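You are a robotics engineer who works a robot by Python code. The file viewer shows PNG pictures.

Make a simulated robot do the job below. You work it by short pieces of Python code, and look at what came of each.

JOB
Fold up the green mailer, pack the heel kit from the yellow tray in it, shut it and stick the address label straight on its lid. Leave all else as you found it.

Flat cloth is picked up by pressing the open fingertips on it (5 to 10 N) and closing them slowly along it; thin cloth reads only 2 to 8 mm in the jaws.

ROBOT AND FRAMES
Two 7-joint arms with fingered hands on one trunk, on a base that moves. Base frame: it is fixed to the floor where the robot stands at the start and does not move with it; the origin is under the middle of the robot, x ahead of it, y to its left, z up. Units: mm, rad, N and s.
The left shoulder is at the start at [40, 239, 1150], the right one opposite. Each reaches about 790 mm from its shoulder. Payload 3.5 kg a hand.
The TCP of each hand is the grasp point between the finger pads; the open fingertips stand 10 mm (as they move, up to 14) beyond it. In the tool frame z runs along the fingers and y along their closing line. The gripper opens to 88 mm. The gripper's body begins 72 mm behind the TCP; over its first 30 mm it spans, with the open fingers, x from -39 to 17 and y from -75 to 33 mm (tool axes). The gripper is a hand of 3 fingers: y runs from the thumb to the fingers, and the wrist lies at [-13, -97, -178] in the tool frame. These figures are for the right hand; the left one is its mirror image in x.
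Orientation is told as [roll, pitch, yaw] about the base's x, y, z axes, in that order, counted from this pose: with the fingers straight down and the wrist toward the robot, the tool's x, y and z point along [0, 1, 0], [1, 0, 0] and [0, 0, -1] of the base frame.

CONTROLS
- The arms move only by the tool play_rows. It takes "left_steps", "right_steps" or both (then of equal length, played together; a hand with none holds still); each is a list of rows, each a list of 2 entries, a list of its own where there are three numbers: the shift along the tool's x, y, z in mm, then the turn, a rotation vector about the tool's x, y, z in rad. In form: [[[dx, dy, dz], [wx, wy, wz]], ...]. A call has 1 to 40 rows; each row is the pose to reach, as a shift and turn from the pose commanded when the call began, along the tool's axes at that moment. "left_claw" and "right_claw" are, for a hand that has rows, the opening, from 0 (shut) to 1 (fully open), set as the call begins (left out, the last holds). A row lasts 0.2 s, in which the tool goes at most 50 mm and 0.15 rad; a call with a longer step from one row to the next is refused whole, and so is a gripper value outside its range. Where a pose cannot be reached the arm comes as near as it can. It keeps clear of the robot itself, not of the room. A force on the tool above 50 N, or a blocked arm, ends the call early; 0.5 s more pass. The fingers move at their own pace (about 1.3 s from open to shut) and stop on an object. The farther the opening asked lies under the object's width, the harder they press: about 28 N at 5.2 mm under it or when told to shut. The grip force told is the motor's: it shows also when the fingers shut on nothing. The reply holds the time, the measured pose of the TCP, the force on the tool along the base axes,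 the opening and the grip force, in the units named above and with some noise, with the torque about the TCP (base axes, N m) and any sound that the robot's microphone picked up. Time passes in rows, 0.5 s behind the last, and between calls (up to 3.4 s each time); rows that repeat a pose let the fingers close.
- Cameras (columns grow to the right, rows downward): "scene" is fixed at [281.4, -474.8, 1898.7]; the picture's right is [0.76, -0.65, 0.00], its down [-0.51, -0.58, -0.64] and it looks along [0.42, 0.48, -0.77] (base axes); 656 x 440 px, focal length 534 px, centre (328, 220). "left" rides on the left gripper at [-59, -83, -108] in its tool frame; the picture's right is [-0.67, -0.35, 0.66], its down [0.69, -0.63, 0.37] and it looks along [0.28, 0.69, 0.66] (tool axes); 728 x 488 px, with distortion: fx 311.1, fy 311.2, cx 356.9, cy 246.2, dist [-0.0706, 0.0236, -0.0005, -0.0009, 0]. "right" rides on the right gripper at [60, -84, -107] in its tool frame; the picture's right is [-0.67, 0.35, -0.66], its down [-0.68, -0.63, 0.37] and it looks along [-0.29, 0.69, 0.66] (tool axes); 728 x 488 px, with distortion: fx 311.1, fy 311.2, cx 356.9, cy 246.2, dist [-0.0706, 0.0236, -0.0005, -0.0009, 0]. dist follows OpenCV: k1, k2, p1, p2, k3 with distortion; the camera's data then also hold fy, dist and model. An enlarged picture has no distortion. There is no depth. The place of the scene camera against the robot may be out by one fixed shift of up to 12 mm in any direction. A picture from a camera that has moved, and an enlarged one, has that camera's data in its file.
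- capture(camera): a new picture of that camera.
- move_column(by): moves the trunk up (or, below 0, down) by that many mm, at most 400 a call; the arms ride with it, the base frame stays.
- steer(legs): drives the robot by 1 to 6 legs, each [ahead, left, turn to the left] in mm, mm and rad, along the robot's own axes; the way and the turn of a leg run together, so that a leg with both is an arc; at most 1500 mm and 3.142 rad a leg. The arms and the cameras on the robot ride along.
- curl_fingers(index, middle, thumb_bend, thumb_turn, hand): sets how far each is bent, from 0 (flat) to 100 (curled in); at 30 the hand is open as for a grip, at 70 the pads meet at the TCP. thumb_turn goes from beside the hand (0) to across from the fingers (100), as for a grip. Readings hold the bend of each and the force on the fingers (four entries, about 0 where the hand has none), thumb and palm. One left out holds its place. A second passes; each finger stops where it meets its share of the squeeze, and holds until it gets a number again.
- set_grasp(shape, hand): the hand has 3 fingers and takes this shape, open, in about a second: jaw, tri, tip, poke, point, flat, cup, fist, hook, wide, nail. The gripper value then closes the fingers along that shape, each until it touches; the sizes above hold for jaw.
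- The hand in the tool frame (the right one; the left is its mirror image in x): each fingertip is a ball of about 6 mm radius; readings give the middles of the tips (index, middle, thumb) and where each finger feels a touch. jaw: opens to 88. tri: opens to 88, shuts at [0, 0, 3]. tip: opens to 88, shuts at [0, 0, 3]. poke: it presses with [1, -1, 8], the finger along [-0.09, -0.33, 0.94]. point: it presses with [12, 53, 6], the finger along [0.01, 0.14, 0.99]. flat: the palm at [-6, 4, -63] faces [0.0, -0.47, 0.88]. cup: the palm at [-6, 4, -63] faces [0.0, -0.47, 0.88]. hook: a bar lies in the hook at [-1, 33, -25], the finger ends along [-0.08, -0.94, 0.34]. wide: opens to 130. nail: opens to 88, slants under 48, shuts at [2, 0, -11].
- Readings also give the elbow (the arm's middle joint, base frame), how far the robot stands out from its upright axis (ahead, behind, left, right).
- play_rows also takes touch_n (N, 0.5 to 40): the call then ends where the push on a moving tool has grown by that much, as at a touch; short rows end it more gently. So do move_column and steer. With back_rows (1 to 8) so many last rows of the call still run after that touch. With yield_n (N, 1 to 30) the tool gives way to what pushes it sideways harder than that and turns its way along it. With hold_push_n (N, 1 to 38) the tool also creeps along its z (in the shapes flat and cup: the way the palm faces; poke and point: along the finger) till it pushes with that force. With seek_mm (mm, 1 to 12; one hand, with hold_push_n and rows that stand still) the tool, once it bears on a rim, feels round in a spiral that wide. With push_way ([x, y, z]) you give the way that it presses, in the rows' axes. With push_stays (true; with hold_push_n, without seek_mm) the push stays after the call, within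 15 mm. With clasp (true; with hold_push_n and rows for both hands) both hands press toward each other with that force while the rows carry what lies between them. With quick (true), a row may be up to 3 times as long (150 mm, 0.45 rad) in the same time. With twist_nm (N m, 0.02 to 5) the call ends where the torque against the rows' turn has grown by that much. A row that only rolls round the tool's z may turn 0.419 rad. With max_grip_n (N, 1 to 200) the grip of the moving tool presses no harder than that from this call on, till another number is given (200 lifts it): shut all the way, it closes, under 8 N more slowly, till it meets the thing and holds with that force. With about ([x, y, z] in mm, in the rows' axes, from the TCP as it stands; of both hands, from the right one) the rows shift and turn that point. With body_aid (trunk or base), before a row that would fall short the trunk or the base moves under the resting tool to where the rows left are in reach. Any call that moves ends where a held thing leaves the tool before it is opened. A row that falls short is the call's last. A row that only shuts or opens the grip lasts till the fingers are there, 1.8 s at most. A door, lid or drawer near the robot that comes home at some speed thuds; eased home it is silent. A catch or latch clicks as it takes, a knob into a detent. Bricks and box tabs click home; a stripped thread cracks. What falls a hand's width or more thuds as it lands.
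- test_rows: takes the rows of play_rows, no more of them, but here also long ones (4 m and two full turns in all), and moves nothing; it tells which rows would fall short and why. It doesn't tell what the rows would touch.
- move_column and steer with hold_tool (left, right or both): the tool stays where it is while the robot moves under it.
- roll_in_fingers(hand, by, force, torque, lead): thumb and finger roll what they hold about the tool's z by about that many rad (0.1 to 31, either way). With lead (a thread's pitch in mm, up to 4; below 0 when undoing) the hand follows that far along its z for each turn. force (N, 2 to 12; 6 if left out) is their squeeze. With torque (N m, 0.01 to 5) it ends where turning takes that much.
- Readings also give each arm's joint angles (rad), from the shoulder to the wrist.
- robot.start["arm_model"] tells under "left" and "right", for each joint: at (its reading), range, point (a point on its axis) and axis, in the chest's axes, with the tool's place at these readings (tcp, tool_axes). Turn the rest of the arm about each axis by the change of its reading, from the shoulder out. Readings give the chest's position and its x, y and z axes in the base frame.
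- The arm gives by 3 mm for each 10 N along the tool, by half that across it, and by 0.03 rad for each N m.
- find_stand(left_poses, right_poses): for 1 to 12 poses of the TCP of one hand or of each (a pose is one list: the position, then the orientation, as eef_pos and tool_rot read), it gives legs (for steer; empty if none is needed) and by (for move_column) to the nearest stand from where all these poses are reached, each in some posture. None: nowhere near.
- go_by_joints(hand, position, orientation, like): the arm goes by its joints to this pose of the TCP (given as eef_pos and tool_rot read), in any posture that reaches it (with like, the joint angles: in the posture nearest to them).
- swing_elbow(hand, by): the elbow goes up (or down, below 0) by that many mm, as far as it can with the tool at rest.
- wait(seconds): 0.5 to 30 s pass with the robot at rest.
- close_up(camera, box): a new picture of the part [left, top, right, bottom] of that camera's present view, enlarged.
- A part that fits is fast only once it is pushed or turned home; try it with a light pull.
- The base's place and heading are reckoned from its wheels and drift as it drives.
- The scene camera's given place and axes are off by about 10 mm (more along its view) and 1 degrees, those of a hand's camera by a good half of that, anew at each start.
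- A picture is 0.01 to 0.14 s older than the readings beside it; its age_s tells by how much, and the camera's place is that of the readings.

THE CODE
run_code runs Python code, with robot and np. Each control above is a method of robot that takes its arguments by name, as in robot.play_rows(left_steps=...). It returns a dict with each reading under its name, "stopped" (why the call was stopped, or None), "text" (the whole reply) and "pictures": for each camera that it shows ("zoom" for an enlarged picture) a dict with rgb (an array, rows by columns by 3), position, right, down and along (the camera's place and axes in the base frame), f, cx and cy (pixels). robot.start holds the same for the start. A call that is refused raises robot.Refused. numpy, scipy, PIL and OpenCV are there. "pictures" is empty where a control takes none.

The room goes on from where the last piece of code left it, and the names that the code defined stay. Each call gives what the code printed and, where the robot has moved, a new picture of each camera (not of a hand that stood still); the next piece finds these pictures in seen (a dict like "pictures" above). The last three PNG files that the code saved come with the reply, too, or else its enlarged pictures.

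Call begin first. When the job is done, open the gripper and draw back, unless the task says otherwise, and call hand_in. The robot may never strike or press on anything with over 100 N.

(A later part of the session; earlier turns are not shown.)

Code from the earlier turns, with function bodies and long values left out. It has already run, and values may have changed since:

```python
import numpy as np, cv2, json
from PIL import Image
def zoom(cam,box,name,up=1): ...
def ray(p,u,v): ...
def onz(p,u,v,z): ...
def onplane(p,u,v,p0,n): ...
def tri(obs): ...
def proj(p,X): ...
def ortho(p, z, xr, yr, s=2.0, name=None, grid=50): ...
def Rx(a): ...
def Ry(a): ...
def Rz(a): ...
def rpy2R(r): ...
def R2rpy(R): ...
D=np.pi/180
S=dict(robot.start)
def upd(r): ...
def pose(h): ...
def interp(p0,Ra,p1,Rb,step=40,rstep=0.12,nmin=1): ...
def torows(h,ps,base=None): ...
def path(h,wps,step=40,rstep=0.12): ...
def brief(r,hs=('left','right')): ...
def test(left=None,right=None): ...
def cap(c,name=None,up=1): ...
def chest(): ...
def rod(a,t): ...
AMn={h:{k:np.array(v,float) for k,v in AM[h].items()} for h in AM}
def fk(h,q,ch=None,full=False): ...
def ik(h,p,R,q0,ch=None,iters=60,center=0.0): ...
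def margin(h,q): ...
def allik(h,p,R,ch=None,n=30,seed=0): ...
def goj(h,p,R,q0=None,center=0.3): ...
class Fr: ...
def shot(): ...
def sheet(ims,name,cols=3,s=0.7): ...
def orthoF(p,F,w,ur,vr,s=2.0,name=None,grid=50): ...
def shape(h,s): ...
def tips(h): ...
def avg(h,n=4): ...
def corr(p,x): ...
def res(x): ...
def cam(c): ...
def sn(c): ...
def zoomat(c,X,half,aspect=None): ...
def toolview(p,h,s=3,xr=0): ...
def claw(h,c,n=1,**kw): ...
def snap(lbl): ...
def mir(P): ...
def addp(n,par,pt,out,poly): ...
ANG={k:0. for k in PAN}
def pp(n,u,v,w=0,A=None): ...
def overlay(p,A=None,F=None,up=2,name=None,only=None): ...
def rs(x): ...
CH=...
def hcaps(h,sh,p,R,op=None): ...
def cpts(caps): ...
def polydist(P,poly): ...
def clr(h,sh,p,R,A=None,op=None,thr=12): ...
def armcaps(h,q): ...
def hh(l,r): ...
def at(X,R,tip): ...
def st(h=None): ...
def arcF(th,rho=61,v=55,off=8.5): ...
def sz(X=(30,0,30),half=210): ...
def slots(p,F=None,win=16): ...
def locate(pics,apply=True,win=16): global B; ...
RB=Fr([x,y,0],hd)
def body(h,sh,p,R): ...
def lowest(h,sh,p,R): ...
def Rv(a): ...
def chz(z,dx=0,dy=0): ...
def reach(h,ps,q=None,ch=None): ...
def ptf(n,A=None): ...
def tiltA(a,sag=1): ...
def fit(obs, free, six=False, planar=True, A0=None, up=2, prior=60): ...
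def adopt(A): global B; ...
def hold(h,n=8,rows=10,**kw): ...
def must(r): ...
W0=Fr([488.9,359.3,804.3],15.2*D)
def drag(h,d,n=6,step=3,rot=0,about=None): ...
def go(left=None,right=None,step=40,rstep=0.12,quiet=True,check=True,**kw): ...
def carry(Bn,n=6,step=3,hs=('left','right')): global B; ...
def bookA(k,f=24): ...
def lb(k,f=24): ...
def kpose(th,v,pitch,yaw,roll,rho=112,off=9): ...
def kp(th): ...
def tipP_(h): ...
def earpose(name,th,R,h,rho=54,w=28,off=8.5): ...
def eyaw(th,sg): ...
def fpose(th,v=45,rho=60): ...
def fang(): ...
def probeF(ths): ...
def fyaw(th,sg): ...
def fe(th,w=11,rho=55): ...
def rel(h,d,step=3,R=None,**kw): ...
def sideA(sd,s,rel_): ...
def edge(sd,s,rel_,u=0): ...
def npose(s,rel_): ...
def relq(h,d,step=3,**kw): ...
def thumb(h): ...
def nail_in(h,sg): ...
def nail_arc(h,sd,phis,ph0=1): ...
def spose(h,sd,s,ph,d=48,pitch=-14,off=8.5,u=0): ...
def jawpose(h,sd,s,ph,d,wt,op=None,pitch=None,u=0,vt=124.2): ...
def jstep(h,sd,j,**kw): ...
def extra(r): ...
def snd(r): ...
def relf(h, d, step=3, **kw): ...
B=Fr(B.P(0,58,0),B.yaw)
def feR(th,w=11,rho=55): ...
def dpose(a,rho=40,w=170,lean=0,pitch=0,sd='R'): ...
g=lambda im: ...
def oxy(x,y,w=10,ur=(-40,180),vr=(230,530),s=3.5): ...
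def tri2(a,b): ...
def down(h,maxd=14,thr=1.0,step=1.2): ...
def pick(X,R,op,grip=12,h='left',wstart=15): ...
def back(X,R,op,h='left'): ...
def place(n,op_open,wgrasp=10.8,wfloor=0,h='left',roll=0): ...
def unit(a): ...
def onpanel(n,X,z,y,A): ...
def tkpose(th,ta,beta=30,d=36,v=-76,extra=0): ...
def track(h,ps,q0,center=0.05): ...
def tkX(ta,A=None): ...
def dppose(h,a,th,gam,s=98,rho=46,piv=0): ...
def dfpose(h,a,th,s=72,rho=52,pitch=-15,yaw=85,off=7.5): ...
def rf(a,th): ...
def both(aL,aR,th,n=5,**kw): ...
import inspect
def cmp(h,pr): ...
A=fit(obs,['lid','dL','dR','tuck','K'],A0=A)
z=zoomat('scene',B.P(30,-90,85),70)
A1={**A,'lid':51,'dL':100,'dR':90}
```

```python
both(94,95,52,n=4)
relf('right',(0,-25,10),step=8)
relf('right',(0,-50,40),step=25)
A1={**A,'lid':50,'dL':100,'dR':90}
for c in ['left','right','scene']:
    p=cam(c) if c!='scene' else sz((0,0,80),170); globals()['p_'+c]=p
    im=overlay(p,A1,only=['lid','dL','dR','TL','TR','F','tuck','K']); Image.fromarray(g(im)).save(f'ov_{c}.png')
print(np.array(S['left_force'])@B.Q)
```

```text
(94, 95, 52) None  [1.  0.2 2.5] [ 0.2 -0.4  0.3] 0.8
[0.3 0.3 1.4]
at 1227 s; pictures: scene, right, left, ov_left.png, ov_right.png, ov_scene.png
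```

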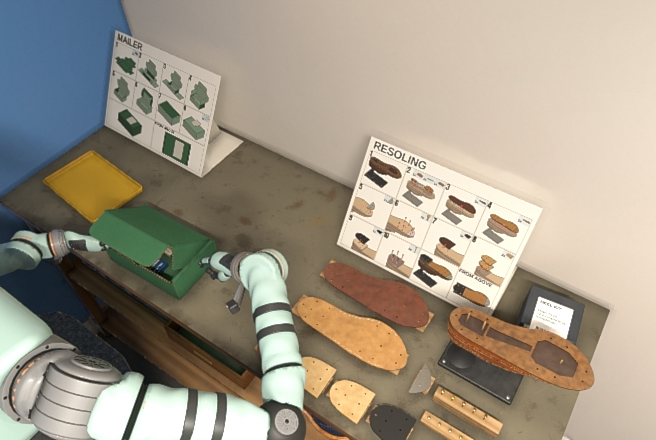

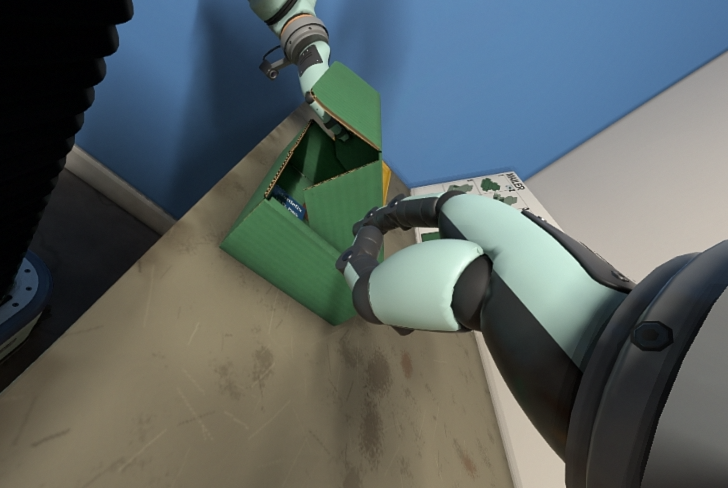

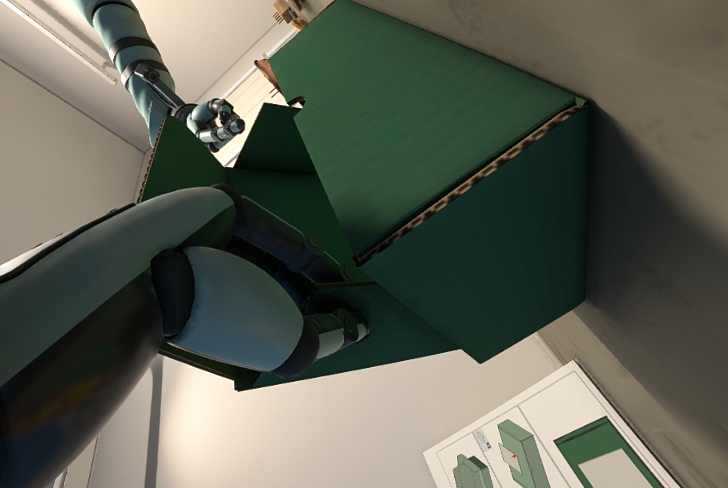

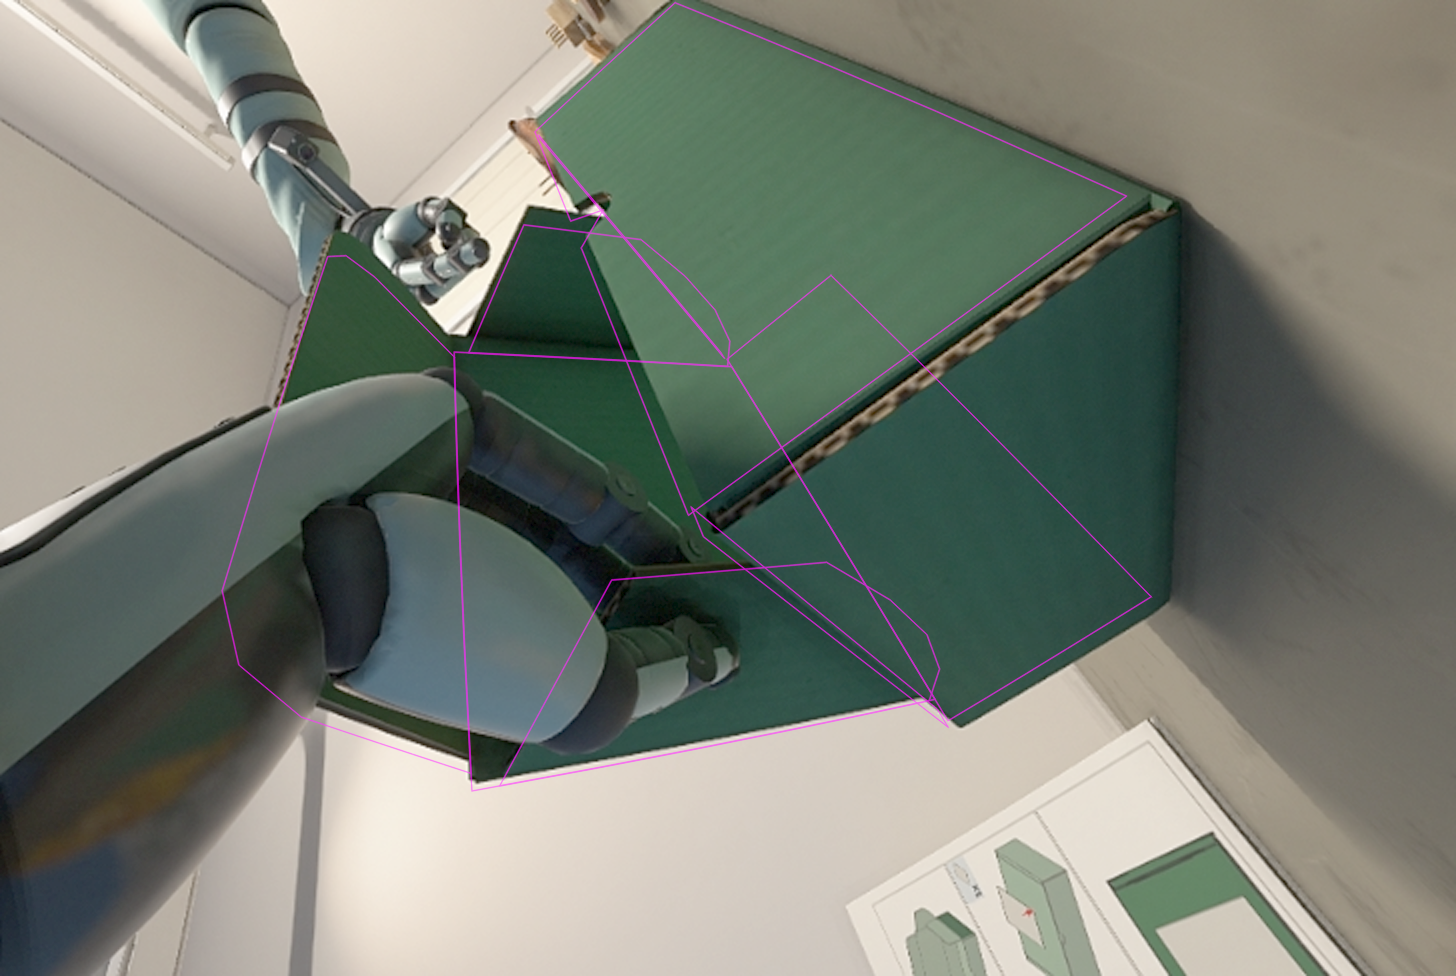

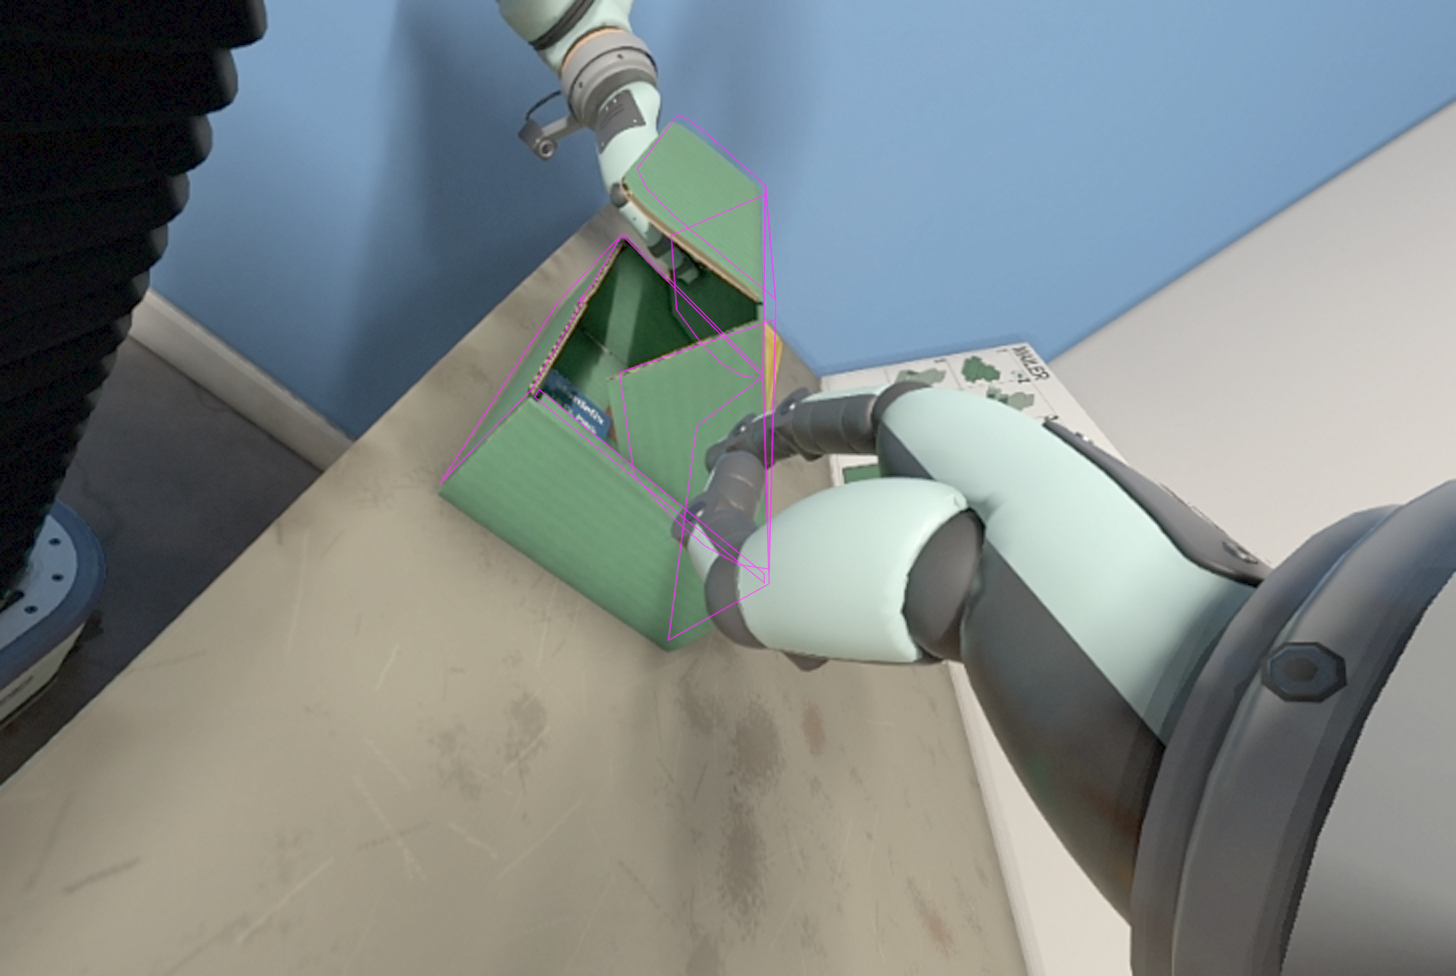

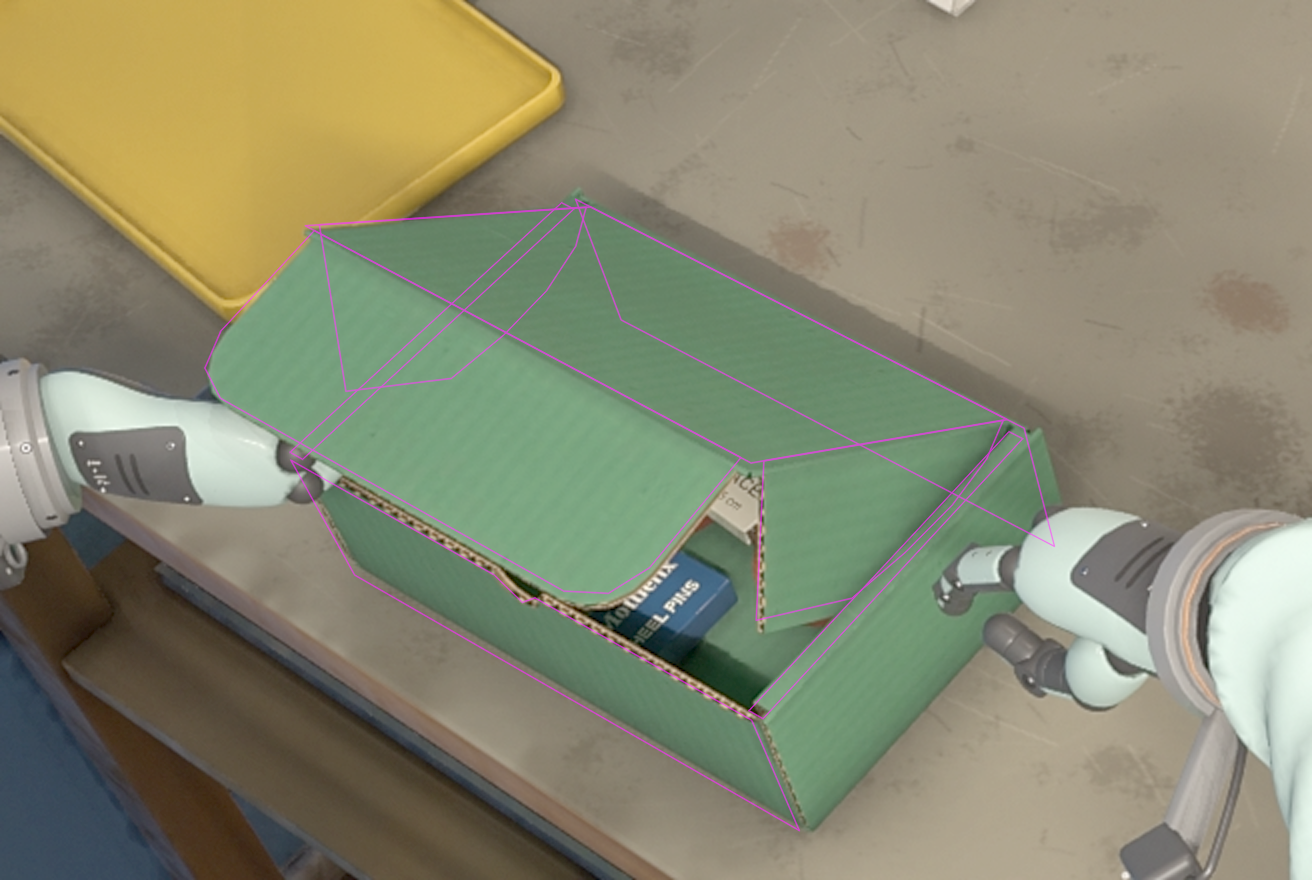

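```python
obs=[(p_scene,'lid',(290.5,104.5),(306,229)),(p_scene,'lid',(290.5,-104.5),(762,466)),(p_scene,'dR',(262,-168),(762,630)),(p_scene,'SR',(-75.5,-188.5),(765,720)),(p_scene,'SR',(-75.5,-115.5),(806,829)),(p_scene,'SR',(75.5,-188.5),(1040,428)),(p_scene,'SL',(75.5,188.5),(579,189)),(p_scene,'F',(-137,0),(523,603)),
(p_left,'SL',(-75.5,188.5),(716,533)),(p_left,'SL',(75.5,188.5),(961,725)),(p_left,'SL',(-75.5,115.5),(1176,208)),(p_left,'lid',(290.5,104.5),(473,780)),(p_left,'lid',(290.5,-104.5),(450,337)),(p_left,'dR',(262,-168),(528,207)),(p_left,'tuck',(358.5,-80),(333,232)),
(p_right,'SR',(-75.5,-115.5),(441,491)),(p_right,'SR',(-75.5,-188.5),(530,401)),(p_right,'dR',(262,-168),(610,379)),(p_right,'lid',(290.5,-104.5),(764,321)),(p_right,'F',(-147,112.5),(623,239))]
A=fit(obs,['lid','dR','tuck','K','F'],A0=A1)
adopt(A); A=None
print(RB.inv(B.o), (B.yaw-RB.yaw)/D, W0.inv(B.o))
print(CH['jaw'],CH['shut'])
print([ (k,v) for k,v in S.items() if 'chest' in k or 'trunk' in k])
```

```text
base [4.3 4.6 1.6] {'lid': 50.5, 'dR': 87.5, 'tuck': 51.1, 'K': 90.0, 'F': 87.7} res [ 3.   7.2  1.   2.8  0.4  3.   2.   1.8  6.2  3.6 13.8  2.3  3.3  4.3  3.6  1.5  3.4  1.3  8.2  2.7]
[472.3 400.4 804.3] 18.82 {'F': 88, 'K': 90, 'lid': 51, 'tuck': 51, 'eFL': 88, 'eKL': 88, 'SL': 90, 'TL': 90, 'IL': 90, 'dL': 100, 'eFR': 90, 'eKR': 90, 'SR': 90, 'TR': 90, 'IR': 90, 'dR': 88}
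[446.8 101.3 804.3] 3.689498252976249 [-5.3 44.   0. ]
{'i': [(5, 30, -63), (5, 46, -33), (5, 50, -10), (5, 49, 2)], 'm': [(-9, 30, -63), (-9, 48, -30), (-9, 52, -8), (-9, 50, 3)], 't': [(5, -17, -74), (2, -36, -42), (0, -44, -13), (0, -50, 1)]} {'i': [(5, 30, -63), (5, 21, -27), (5, 12, -8), (5, 5, 3)], 'm': [(-9, 30, -63), (-9, 25, -23), (-9, 16, -6), (-9, 6, 3)], 't': [(5, -17, -74), (2, -22, -38), (0, -11, -12), (0, -7, 3)]}
[('trunk travel left (down, up)', [-241.0, 213.0]), ('chest position', [78.9, 187.6, 1164.4]), ('chest axes', [[0.9584, 0.2579, -0.1225], [-0.2598, 0.9657, 0.0002], [0.1183, 0.0316, 0.9925]])]
at 1227 s; pictures: none, as the robot has not moved
```

```python
from scipy.optimize import brentq
TIPS={'t':np.array([0,-29.,6]),'f':np.array([-2,29.,7])}
def strad(th,ta,lean=0,dt=36,v0=-10,gap=0,ret=False):
    A={**ANG,'lid':th,'tuck':ta}
    t,f=TIPS['t'],TIPS['f']; L=np.hypot(*(f-t)[1:])
    T=pp('tuck',290.5+dt,v0,-7.25,A=A); Pf=lambda d:pp('lid',290.5-d,v0,-7.25-gap,A=A)
    dl=brentq(lambda d:np.linalg.norm(Pf(d)-T)-L,5,90); P=Pf(dl)
    y=unit(P-T); x=np.array([0,1.,0]); R=np.c_[x,y,np.cross(x,y)]
    R=rod(y,lean*D)@R@rod(np.array([1.,0,0]),-np.arctan2(f[2]-t[2],f[1]-t[1]))
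    p=B.P(T)-B.Q@R@t
    return (p,B.Q@R,dl) if ret else (p,B.Q@R)
seq=[(51,51),(53,80),(56,98),(59,104),(62,105),(65,104),(69,100)]
for lean in (0,15,30):
    q=np.array(S['right_joint angles']); print('lean',lean)
    for th,ta in seq:
        p,R,dl=strad(th,ta,lean,ret=True); q,ep,er=ik('right',p,R,q,center=0.3)
        print((th,ta),round(dl),B.inv(p),B.rpy(R),np.round(q,2),round(ep,1),round(er,3),body('right','jaw',p,R),clr('right','jaw',p,R,{**ANG,'lid':th,'tuck':ta},op=0.52,thr=6), hh(hcaps('left','shut',*pose('left')),hcaps('right','jaw',p,R,0.52)) if th==51 else '')
```

```text
lean 0
(51, 51) 21 [-45.3 -10.  165.5] [0.  6.1 0. ] [ 1.9  0.4 -1.6  1.9  1.7 -1.6  2.4] 0.0 0.0 ('wrist', 119) {'lid': ('i2', 1.9), 'tuck': ('t2', 2.7)} ('palm', 't2', 77.9)
(53, 80) 27 [-44.8 -10.  150.6] [ 0.  -9.6  0. ] [ 1.8  0.3 -1.6  2.   1.5 -2.   2.7] 0.0 0.0 ('wrist', 71) {'lid': ('i2', 1.0), 'tuck': ('t2', 2.3)} 
(56, 98) 36 [-41.6 -10.  137.6] [ -0.  -16.2   0. ] [ 1.5  0.2 -1.4  2.   1.3 -2.3  2.7] 0.0 0.0 ('wrist', 57) {'lid': ('i2', 0.8), 'tuck': ('t2', 1.7)} 
(59, 104) 40 [-41.6 -10.  129.5] [ -0.  -19.3   0. ] [ 0.6 -0.1 -0.9  2.   0.2 -2.2  1.6] 0.0 0.0 ('wrist', 50) {'lid': ('i2', 0.8), 'tuck': ('t2', 1.4)} 
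(62, 105) 40 [-43.8 -10.  123.1] [ -0.  -22.2  -0. ] [ 0.5 -0.1 -0.9  2.   0.1 -2.1  1.5] 0.0 0.0 ('wrist', 41) {'lid': ('i2', 0.8), 'tuck': ('t2', 1.4)} 
(65, 104) 40 [-46.9 -10.  117.1] [ -0.  -25.3   0. ] [ 0.5 -0.1 -1.   2.  -0.  -2.   1.5] 0.0 0.0 ('wrist', 31) {'lid': ('i2', 0.8), 'tuck': ('t2', 1.4)} 
(69, 100) 37 [-52.1 -10.  109.5] [  0.  -29.3  -0. ] [ 0.4 -0.1 -1.   2.  -0.2 -1.9  1.5] 0.0 0.0 ('wrist', 18) {'lid': ('i2', 0.8), 'tuck': ('t2', 1.6)} 
lean 15
(51, 51) 21 [-45.3 -11.7 165.3] [15.   6.1 -0.3] [ 1.5  0.5 -1.3  2.   1.4 -1.8  2.4] 0.0 0.0 ('wrist', 120) {'lid': ('m2', -0.0), 'tuck': ('t2', 2.6)} ('palm', 't2', 78.8)
(53, 80) 27 [-44.8 -11.7 150.3] [15.  -9.6 -0.3] [ 0.8  0.1 -0.9  2.1  0.8 -2.3  2. ] 0.0 0.0 ('wrist', 76) {'lid': ('m2', -0.3), 'tuck': ('t2', 2.2)} 
(56, 98) 36 [-41.5 -11.7 137.4] [ 15.1 -16.2  -0.3] [ 0.6 -0.  -0.9  2.1  0.4 -2.   1.7] 0.0 0.0 ('wrist', 63) {'lid': ('m2', -0.4), 'tuck': ('t2', 1.6)} 
(59, 104) 40 [-41.5 -11.7 129.3] [ 15.1 -19.2  -0.3] [ 0.6  0.  -0.9  2.1  0.3 -1.9  1.6] 0.0 0.0 ('wrist', 56) {'lid': ('m2', -0.4), 'tuck': ('t2', 1.3)} 
(62, 105) 40 [-43.7 -11.7 122.9] [ 15.1 -22.2  -0.3] [ 0.5  0.  -0.9  2.1  0.2 -1.8  1.6] 0.0 0.0 ('wrist', 47) {'lid': ('m2', -0.4), 'tuck': ('t2', 1.3)} 
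(65, 104) 40 [-46.8 -11.7 116.9] [ 15.1 -25.2  -0.3] [ 0.5  0.  -1.   2.1  0.  -1.8  1.6] 0.0 0.0 ('wrist', 38) {'lid': ('m2', -0.4), 'tuck': ('t2', 1.3)} 
(69, 100) 37 [-52.  -11.7 109.3] [ 15.1 -29.3  -0.3] [ 0.4  0.1 -1.   2.1 -0.1 -1.6  1.5] 0.0 0.0 ('wrist', 25) {'lid': ('m2', -0.4), 'tuck': ('t2', 1.5)} 
lean 30
(51, 51) 21 [-45.4 -13.2 164.7] [29.9  6.2 -0.5] [ 1.   0.4 -0.9  2.1  1.2 -1.9  2.3] 0.0 0.0 ('wrist', 121) {'lid': ('m2', -2.2), 'tuck': ('t2', 2.2)} ('palm', 't2', 79.4)
(53, 80) 27 [-44.7 -13.2 149.7] [30.1 -9.5 -0.5] [ 0.7  0.1 -0.8  2.2  0.6 -1.9  1.8] 0.0 0.0 ('wrist', 82) {'lid': ('m2', -2.1), 'tuck': ('t2', 1.9)} 
(56, 98) 36 [-41.4 -13.2 136.8] [ 30.1 -16.1  -0.5] [ 0.6  0.1 -0.8  2.2  0.4 -1.7  1.7] 0.0 0.0 ('wrist', 71) {'lid': ('m2', -2.1), 'tuck': ('t2', 1.4)} 
(59, 104) 40 [-41.3 -13.2 128.7] [ 30.2 -19.1  -0.5] [ 0.5  0.1 -0.8  2.2  0.3 -1.6  1.6] 0.0 0.0 ('wrist', 65) {'lid': ('m2', -2.1), 'tuck': ('t2', 1.1)} 
(62, 105) 40 [-43.5 -13.2 122.3] [ 30.2 -22.1  -0.5] [ 0.5  0.1 -0.9  2.1  0.2 -1.5  1.6] 0.0 0.0 ('wrist', 58) {'lid': ('m2', -2.1), 'tuck': ('t2', 1.1)} 
(65, 104) 40 [-46.5 -13.2 116.3] [ 30.2 -25.1  -0.5] [ 0.4  0.2 -0.9  2.1  0.1 -1.4  1.5] 0.0 0.0 ('wrist', 50) {'lid': ('m2', -2.1), 'tuck': ('t2', 1.1)} 
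(69, 100) 37 [-51.7 -13.2 108.7] [ 30.3 -29.2  -0.6] [ 0.4  0.2 -0.9  2.1 -0.1 -1.3  1.5] 0.0 0.0 ('wrist', 38) {'lid': ('m2', -2.1), 'tuck': ('t2', 1.3)}
at 1227 s; pictures: none, as the robot has not moved
```

```python
relf('right',(0,-10,90),step=30)
shape('right','jaw'); claw('right',0.52,4)
print(S['right_fingertips'],S['right_opening'])
ft=np.array(S['right_fingertips']); TIPS={'t':ft[2],'f':(ft[0]+ft[1])/2}
p0,R0=strad(51,51,22)
pa=p0+B.Q@np.array([0,-60,70.]); pb=p0+B.Q@np.array([0,0,30.])
Rm=B.R(15,0,40)
wp=[(B.P(-35,-170,250),Rm),(pa,R0),(pb,R0)]
full=wp+[strad(th,ta,22) for th,ta in seq]
ps=path('right',full,40,0.12); print(len(ps))
print(robot.test_rows(right_steps=torows('right',ps))['text'] if len(ps)<=40 else 'long')
```

```text
right jaw [[4.7, 49.2, 2.6], [-10.1, 46.0, 3.7], [0.8, -46.1, 2.1]] [30.0, 33.0, 34.0, 96.0]
[[5.3, 29.0, 3.4], [-9.1, 28.3, 3.4], [0.3, -28.7, 1.6]] 44.8
27
every row is in reach
right fingertips at the last pose, as now bent (base frame): [[566.0, 408.0, 966.0], [568.0, 395.0, 960.0], [526.0, 411.0, 924.0]]
at 1231 s; pictures: scene, right
```

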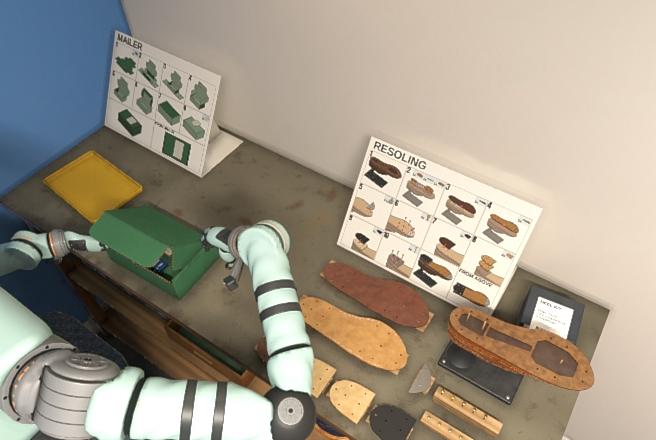

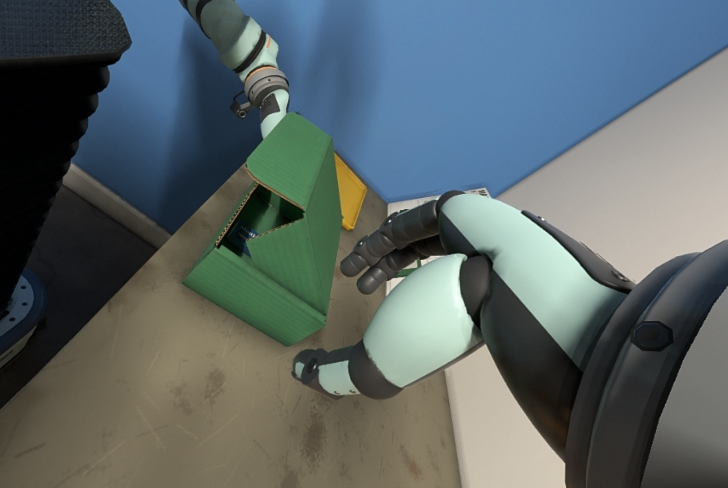

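```python
print(ps[-1][0],B.inv(ps[-1][0]),B.rpy(ps[-1][1]), TIPS)
print(pose('right')[0], B.inv(pose('right')[0]), B.rpy(pose('right')[1]))
print(robot.test_rows(right_steps=[[[0,0,0],[0,0,0]]])['text'])
print(tips('right'))
```

```text
[428.1 373.5 910.2] [-50.5 -11.2 105.9] [ 13.1 -33.5 -22.8] {'t': array([  0.3, -28.7,   1.6]), 'f': array([-1.9, 28.6,  3.4])}
[ 520.3  154.  1024.1] [ -34.  -248.7  219.8] [ -0.  -15.4  80.4]
every row is in reach
right fingertips at the last pose, as now bent (base frame): [[511.0, 183.0, 1027.0], [525.0, 184.0, 1028.0], [525.0, 128.0, 1014.0]]
[[ 501.6  176.8 1027.3]
 [ 513.8  183.2 1023. ]
 [ 532.6  128.8 1017.9]]
at 1231 s; pictures: scene
```

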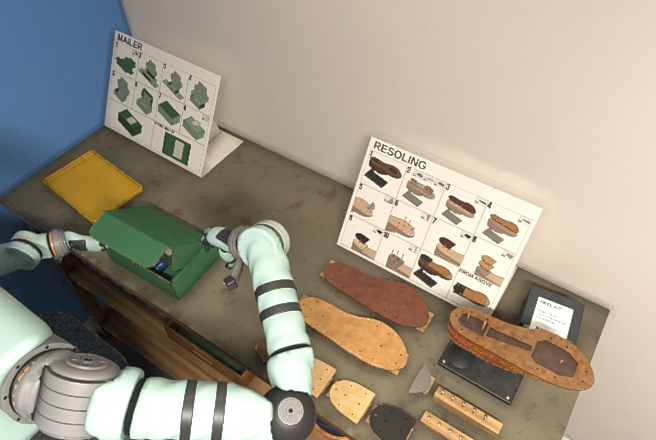

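```python
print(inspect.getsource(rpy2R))
R0=np.array([[0,1,0],[1,0,0],[0,0,-1.]]).T
import types,builtins
used={}
def names(co):
    import dis
    s={i.argval for i in dis.get_instructions(co) if i.opname=='LOAD_GLOBAL'}
    for c in co.co_consts:
        if isinstance(c,types.CodeType): s|=names(c)
    return s
for k,v in list(globals().items()):
    if isinstance(v,types.FunctionType) and v.__globals__ is globals():
        for n in names(v.__code__):
            if n in globals() and not isinstance(globals()[n],(types.FunctionType,types.ModuleType,type)): used.setdefault(n,[]).append(k)
print({k:v[:4] for k,v in used.items()})
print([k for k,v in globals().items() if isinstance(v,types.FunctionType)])
print(tips('right'))
```

```text
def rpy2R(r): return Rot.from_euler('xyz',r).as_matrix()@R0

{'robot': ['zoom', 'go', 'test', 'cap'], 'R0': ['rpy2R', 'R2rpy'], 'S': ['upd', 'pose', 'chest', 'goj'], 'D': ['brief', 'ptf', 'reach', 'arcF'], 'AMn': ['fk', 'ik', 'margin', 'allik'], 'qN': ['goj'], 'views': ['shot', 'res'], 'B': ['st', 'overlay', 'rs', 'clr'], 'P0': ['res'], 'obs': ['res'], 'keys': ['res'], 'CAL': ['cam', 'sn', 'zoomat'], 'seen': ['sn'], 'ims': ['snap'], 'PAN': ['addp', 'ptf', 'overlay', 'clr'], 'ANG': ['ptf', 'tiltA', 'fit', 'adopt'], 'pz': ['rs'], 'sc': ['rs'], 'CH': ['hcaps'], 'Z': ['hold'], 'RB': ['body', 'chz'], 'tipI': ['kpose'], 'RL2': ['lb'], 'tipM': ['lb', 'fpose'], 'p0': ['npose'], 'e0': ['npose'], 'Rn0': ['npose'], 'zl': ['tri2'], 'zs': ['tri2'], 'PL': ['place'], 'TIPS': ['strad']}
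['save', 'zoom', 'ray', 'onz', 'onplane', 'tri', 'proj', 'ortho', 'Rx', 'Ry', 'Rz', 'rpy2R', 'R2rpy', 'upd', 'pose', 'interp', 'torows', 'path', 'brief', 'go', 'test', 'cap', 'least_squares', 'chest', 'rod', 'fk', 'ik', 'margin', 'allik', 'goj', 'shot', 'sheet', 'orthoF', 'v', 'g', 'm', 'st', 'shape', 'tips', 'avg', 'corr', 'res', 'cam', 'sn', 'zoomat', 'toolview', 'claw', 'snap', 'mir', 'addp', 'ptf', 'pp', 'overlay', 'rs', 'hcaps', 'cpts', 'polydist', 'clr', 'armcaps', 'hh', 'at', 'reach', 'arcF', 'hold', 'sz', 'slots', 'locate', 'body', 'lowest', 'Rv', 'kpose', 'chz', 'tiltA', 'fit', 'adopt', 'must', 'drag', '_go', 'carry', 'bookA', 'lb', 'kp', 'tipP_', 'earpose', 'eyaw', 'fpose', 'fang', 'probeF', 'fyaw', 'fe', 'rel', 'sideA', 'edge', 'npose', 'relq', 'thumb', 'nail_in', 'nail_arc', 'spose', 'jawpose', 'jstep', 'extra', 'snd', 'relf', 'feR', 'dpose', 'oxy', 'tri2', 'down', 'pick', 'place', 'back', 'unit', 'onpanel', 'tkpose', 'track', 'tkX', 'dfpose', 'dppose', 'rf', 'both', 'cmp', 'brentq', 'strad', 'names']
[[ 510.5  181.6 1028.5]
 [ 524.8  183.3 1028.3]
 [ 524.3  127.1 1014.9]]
at 1231 s; pictures: none, as the robot has not moved
```

```python
ps_,Rs_=strad(51,51,22)
wp_=[(B.P(-35,-170,250),B.R(15,0,40)),(ps_+B.Q@np.array([0,-60,70.]),Rs_),(ps_+B.Q@np.array([0,0,30.]),Rs_)]
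pth_=path('right',wp_+[strad(th,ta,22) for th,ta in seq],40,0.12); print(len(pth_), B.rpy(Rs_))
t_=robot.test_rows(right_steps=torows('right',pth_))['text']; print(t_)
if 'short' not in t_:
    go(right=wp_,step=30); print(S['right_joint angles'],S['right_elbow'])
    A1={**ANG}
    for c in ['right','left']:
        p=cam(c); globals()['p_'+c]=p
        im=overlay(p,A1,only=['lid','dL','dR','TL','TR','F','tuck','K']); Image.fromarray(g(im)).save(f'ov_{c}.png')
```

```text
25 [21.9  5.  -0.7]
every row is in reach
right fingertips at the last pose, as now bent (base frame): [[451.0, 388.0, 923.0], [457.0, 376.0, 918.0], [406.0, 368.0, 893.0]]
[1.592, 0.552, -1.283, 2.075, 1.396, -1.656, 2.492] [496.7, 15.8, 1167.0]
at 1236 s; pictures: scene, right, ov_right.png, ov_left.png
```

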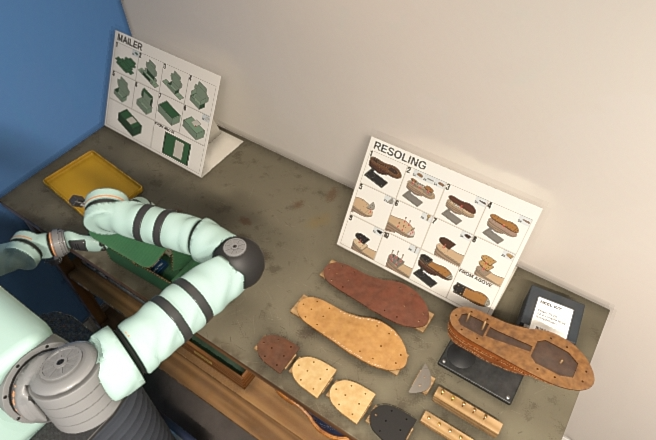

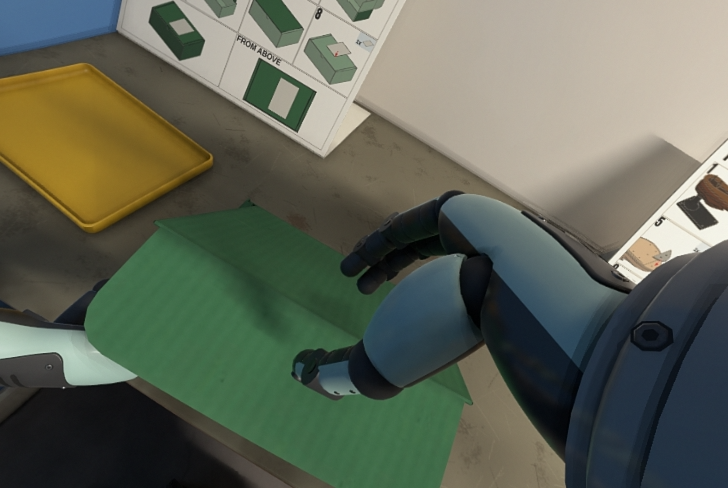

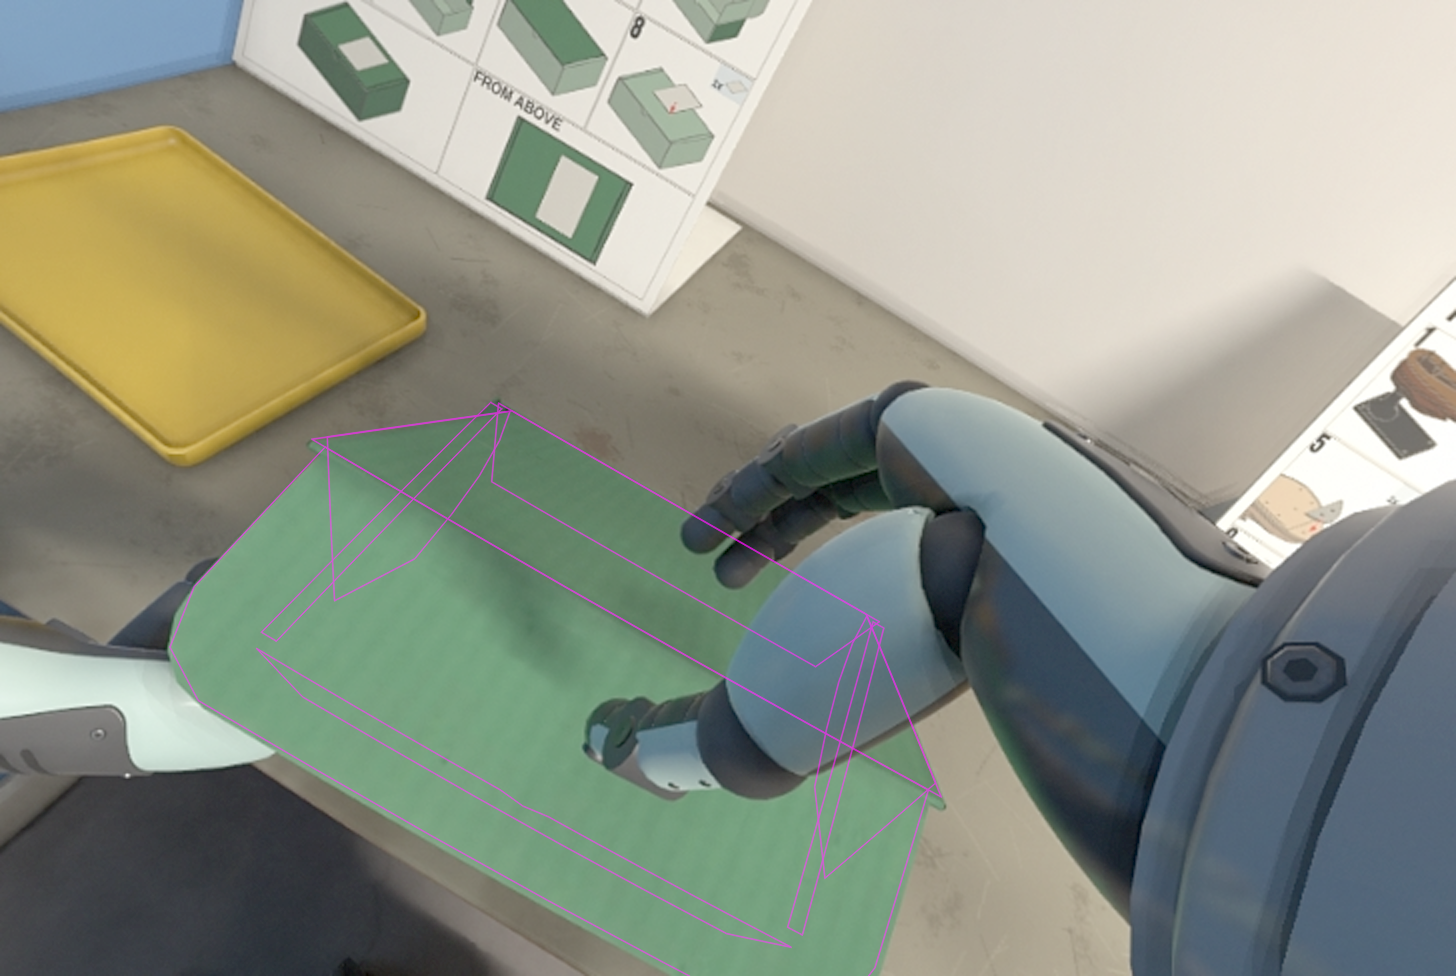

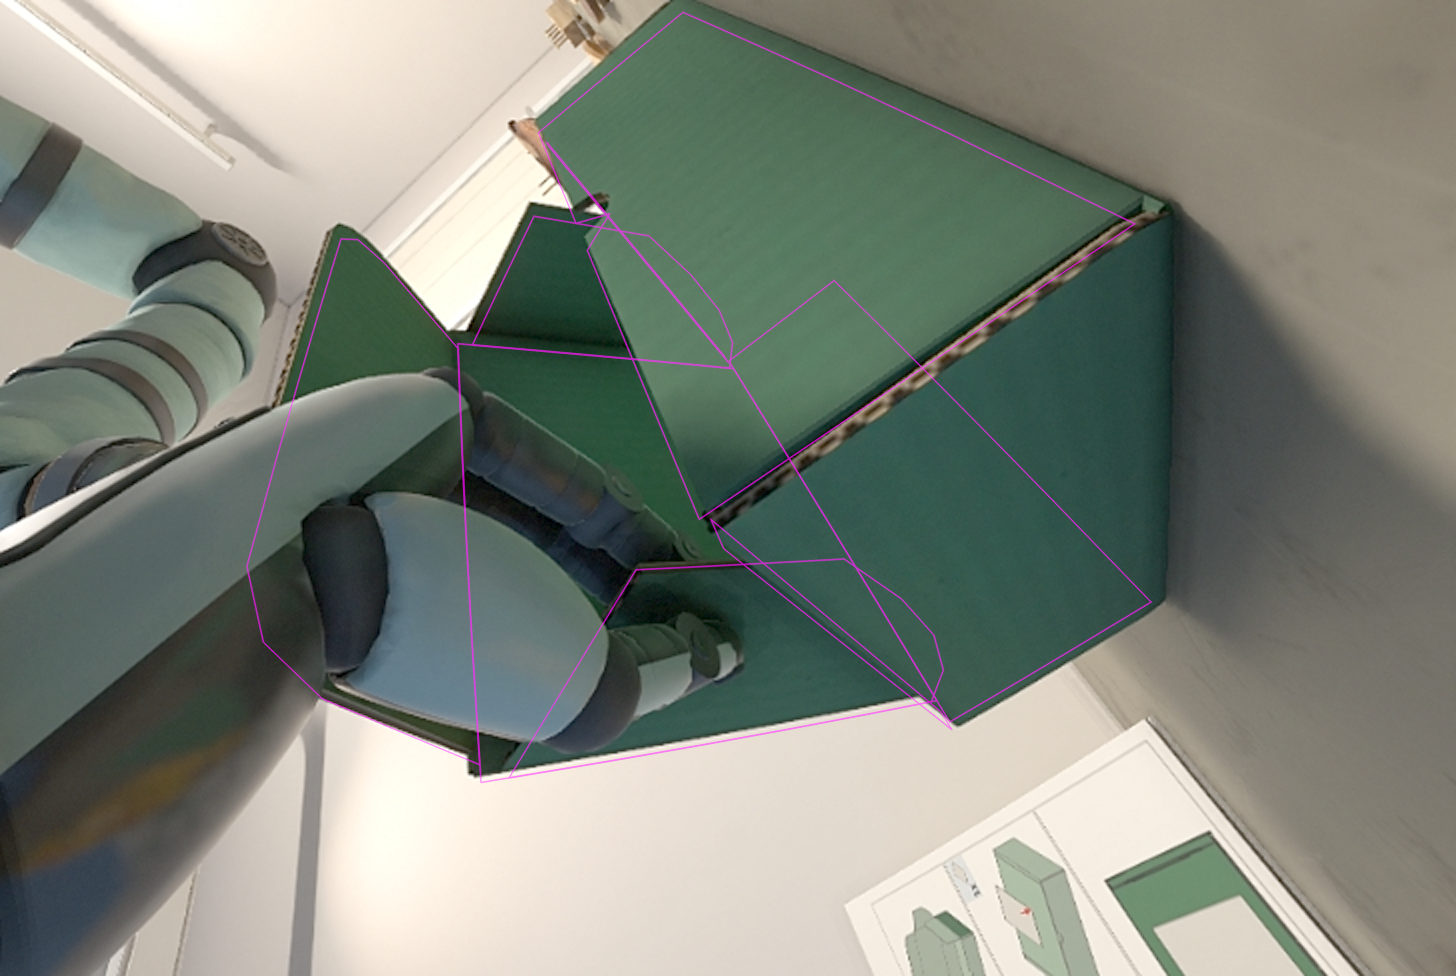

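```python
r=upd(robot.swing_elbow(hand='right',by=-120)); print(S['right_joint angles'],S['right_elbow'],r['stopped'])
ps_,Rs_=strad(50.5,51,22)
go(right=[(ps_+B.Q@np.array([0,0,8.]),Rs_)],step=10)
go(right=[(ps_+B.Q@np.array([0,0,2.]),Rs_)],step=3)
print(S['right_finger forces'],np.array(S['right_force'])@B.Q,B.inv(tips('right')))
t_=robot.test_rows(right_steps=torows('right',path('right',[strad(th,ta,22) for th,ta in seq],10,0.05)))['text']; print(t_)
```

```text
[1.215, 0.347, -0.922, 2.061, 1.4, -2.119, 2.393] [466.7, 28.3, 1049.6] None
[0.1, 0.1, 0.1, 0.1, 0.0, 0.0] [-0.2 -0.3  0.4] [[-17.2  -4.7 159.4]
 [-18.6 -18.  154.2]
 [-74.8  -9.  164.6]]
every row is in reach
right fingertips at the last pose, as now bent (base frame): [[449.0, 387.0, 924.0], [455.0, 375.0, 920.0], [403.0, 366.0, 895.0]]
at 1239 s; pictures: scene, right
```

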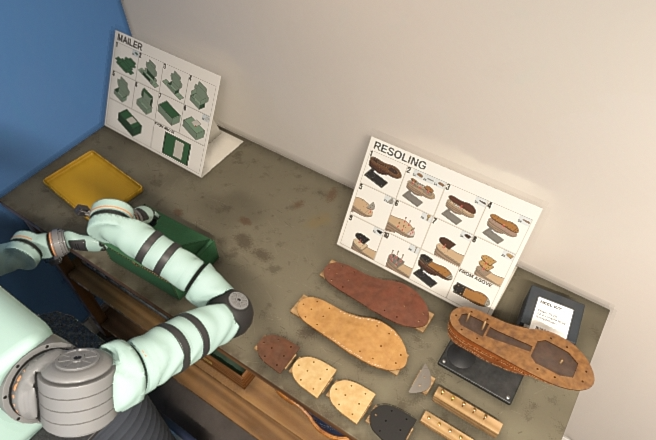

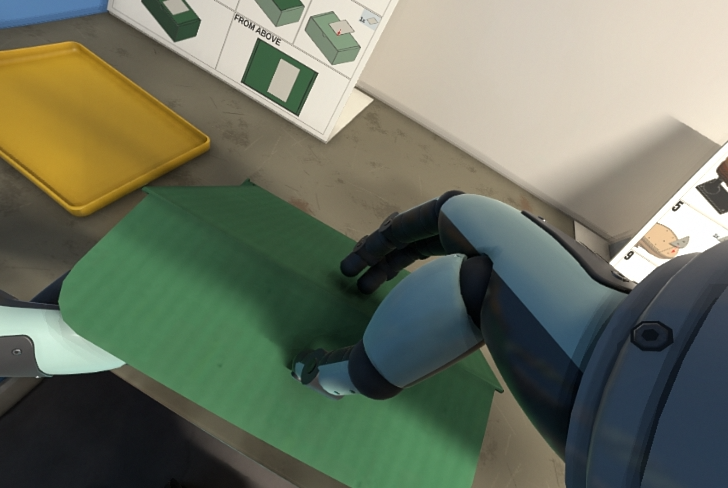

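```python
pl_,Rl_=pose('left'); print(B.inv(pl_),B.rpy(Rl_),S['left_joint angles'])
w1=(pl_-Rl_[:,2]*48,Rl_); w2=(w1[0]+B.Q@np.array([0,70,0]),Rl_)
Rstop=Rv(25)@B.R(0,0,-90)
print('tool z',Rstop[:,2]@B.Q,'x',Rstop[:,0]@B.Q)
```

```text
[-30.6  99.3  98.7] [ 80.8  -3.  -89.3] [-0.239, 0.681, -0.272, 2.309, 0.682, -0.25, -1.475]
tool z [ 0.4 -0.  -0.9] x [0.9 0.  0.4]
at 1239 s; pictures: none, as the robot has not moved
```

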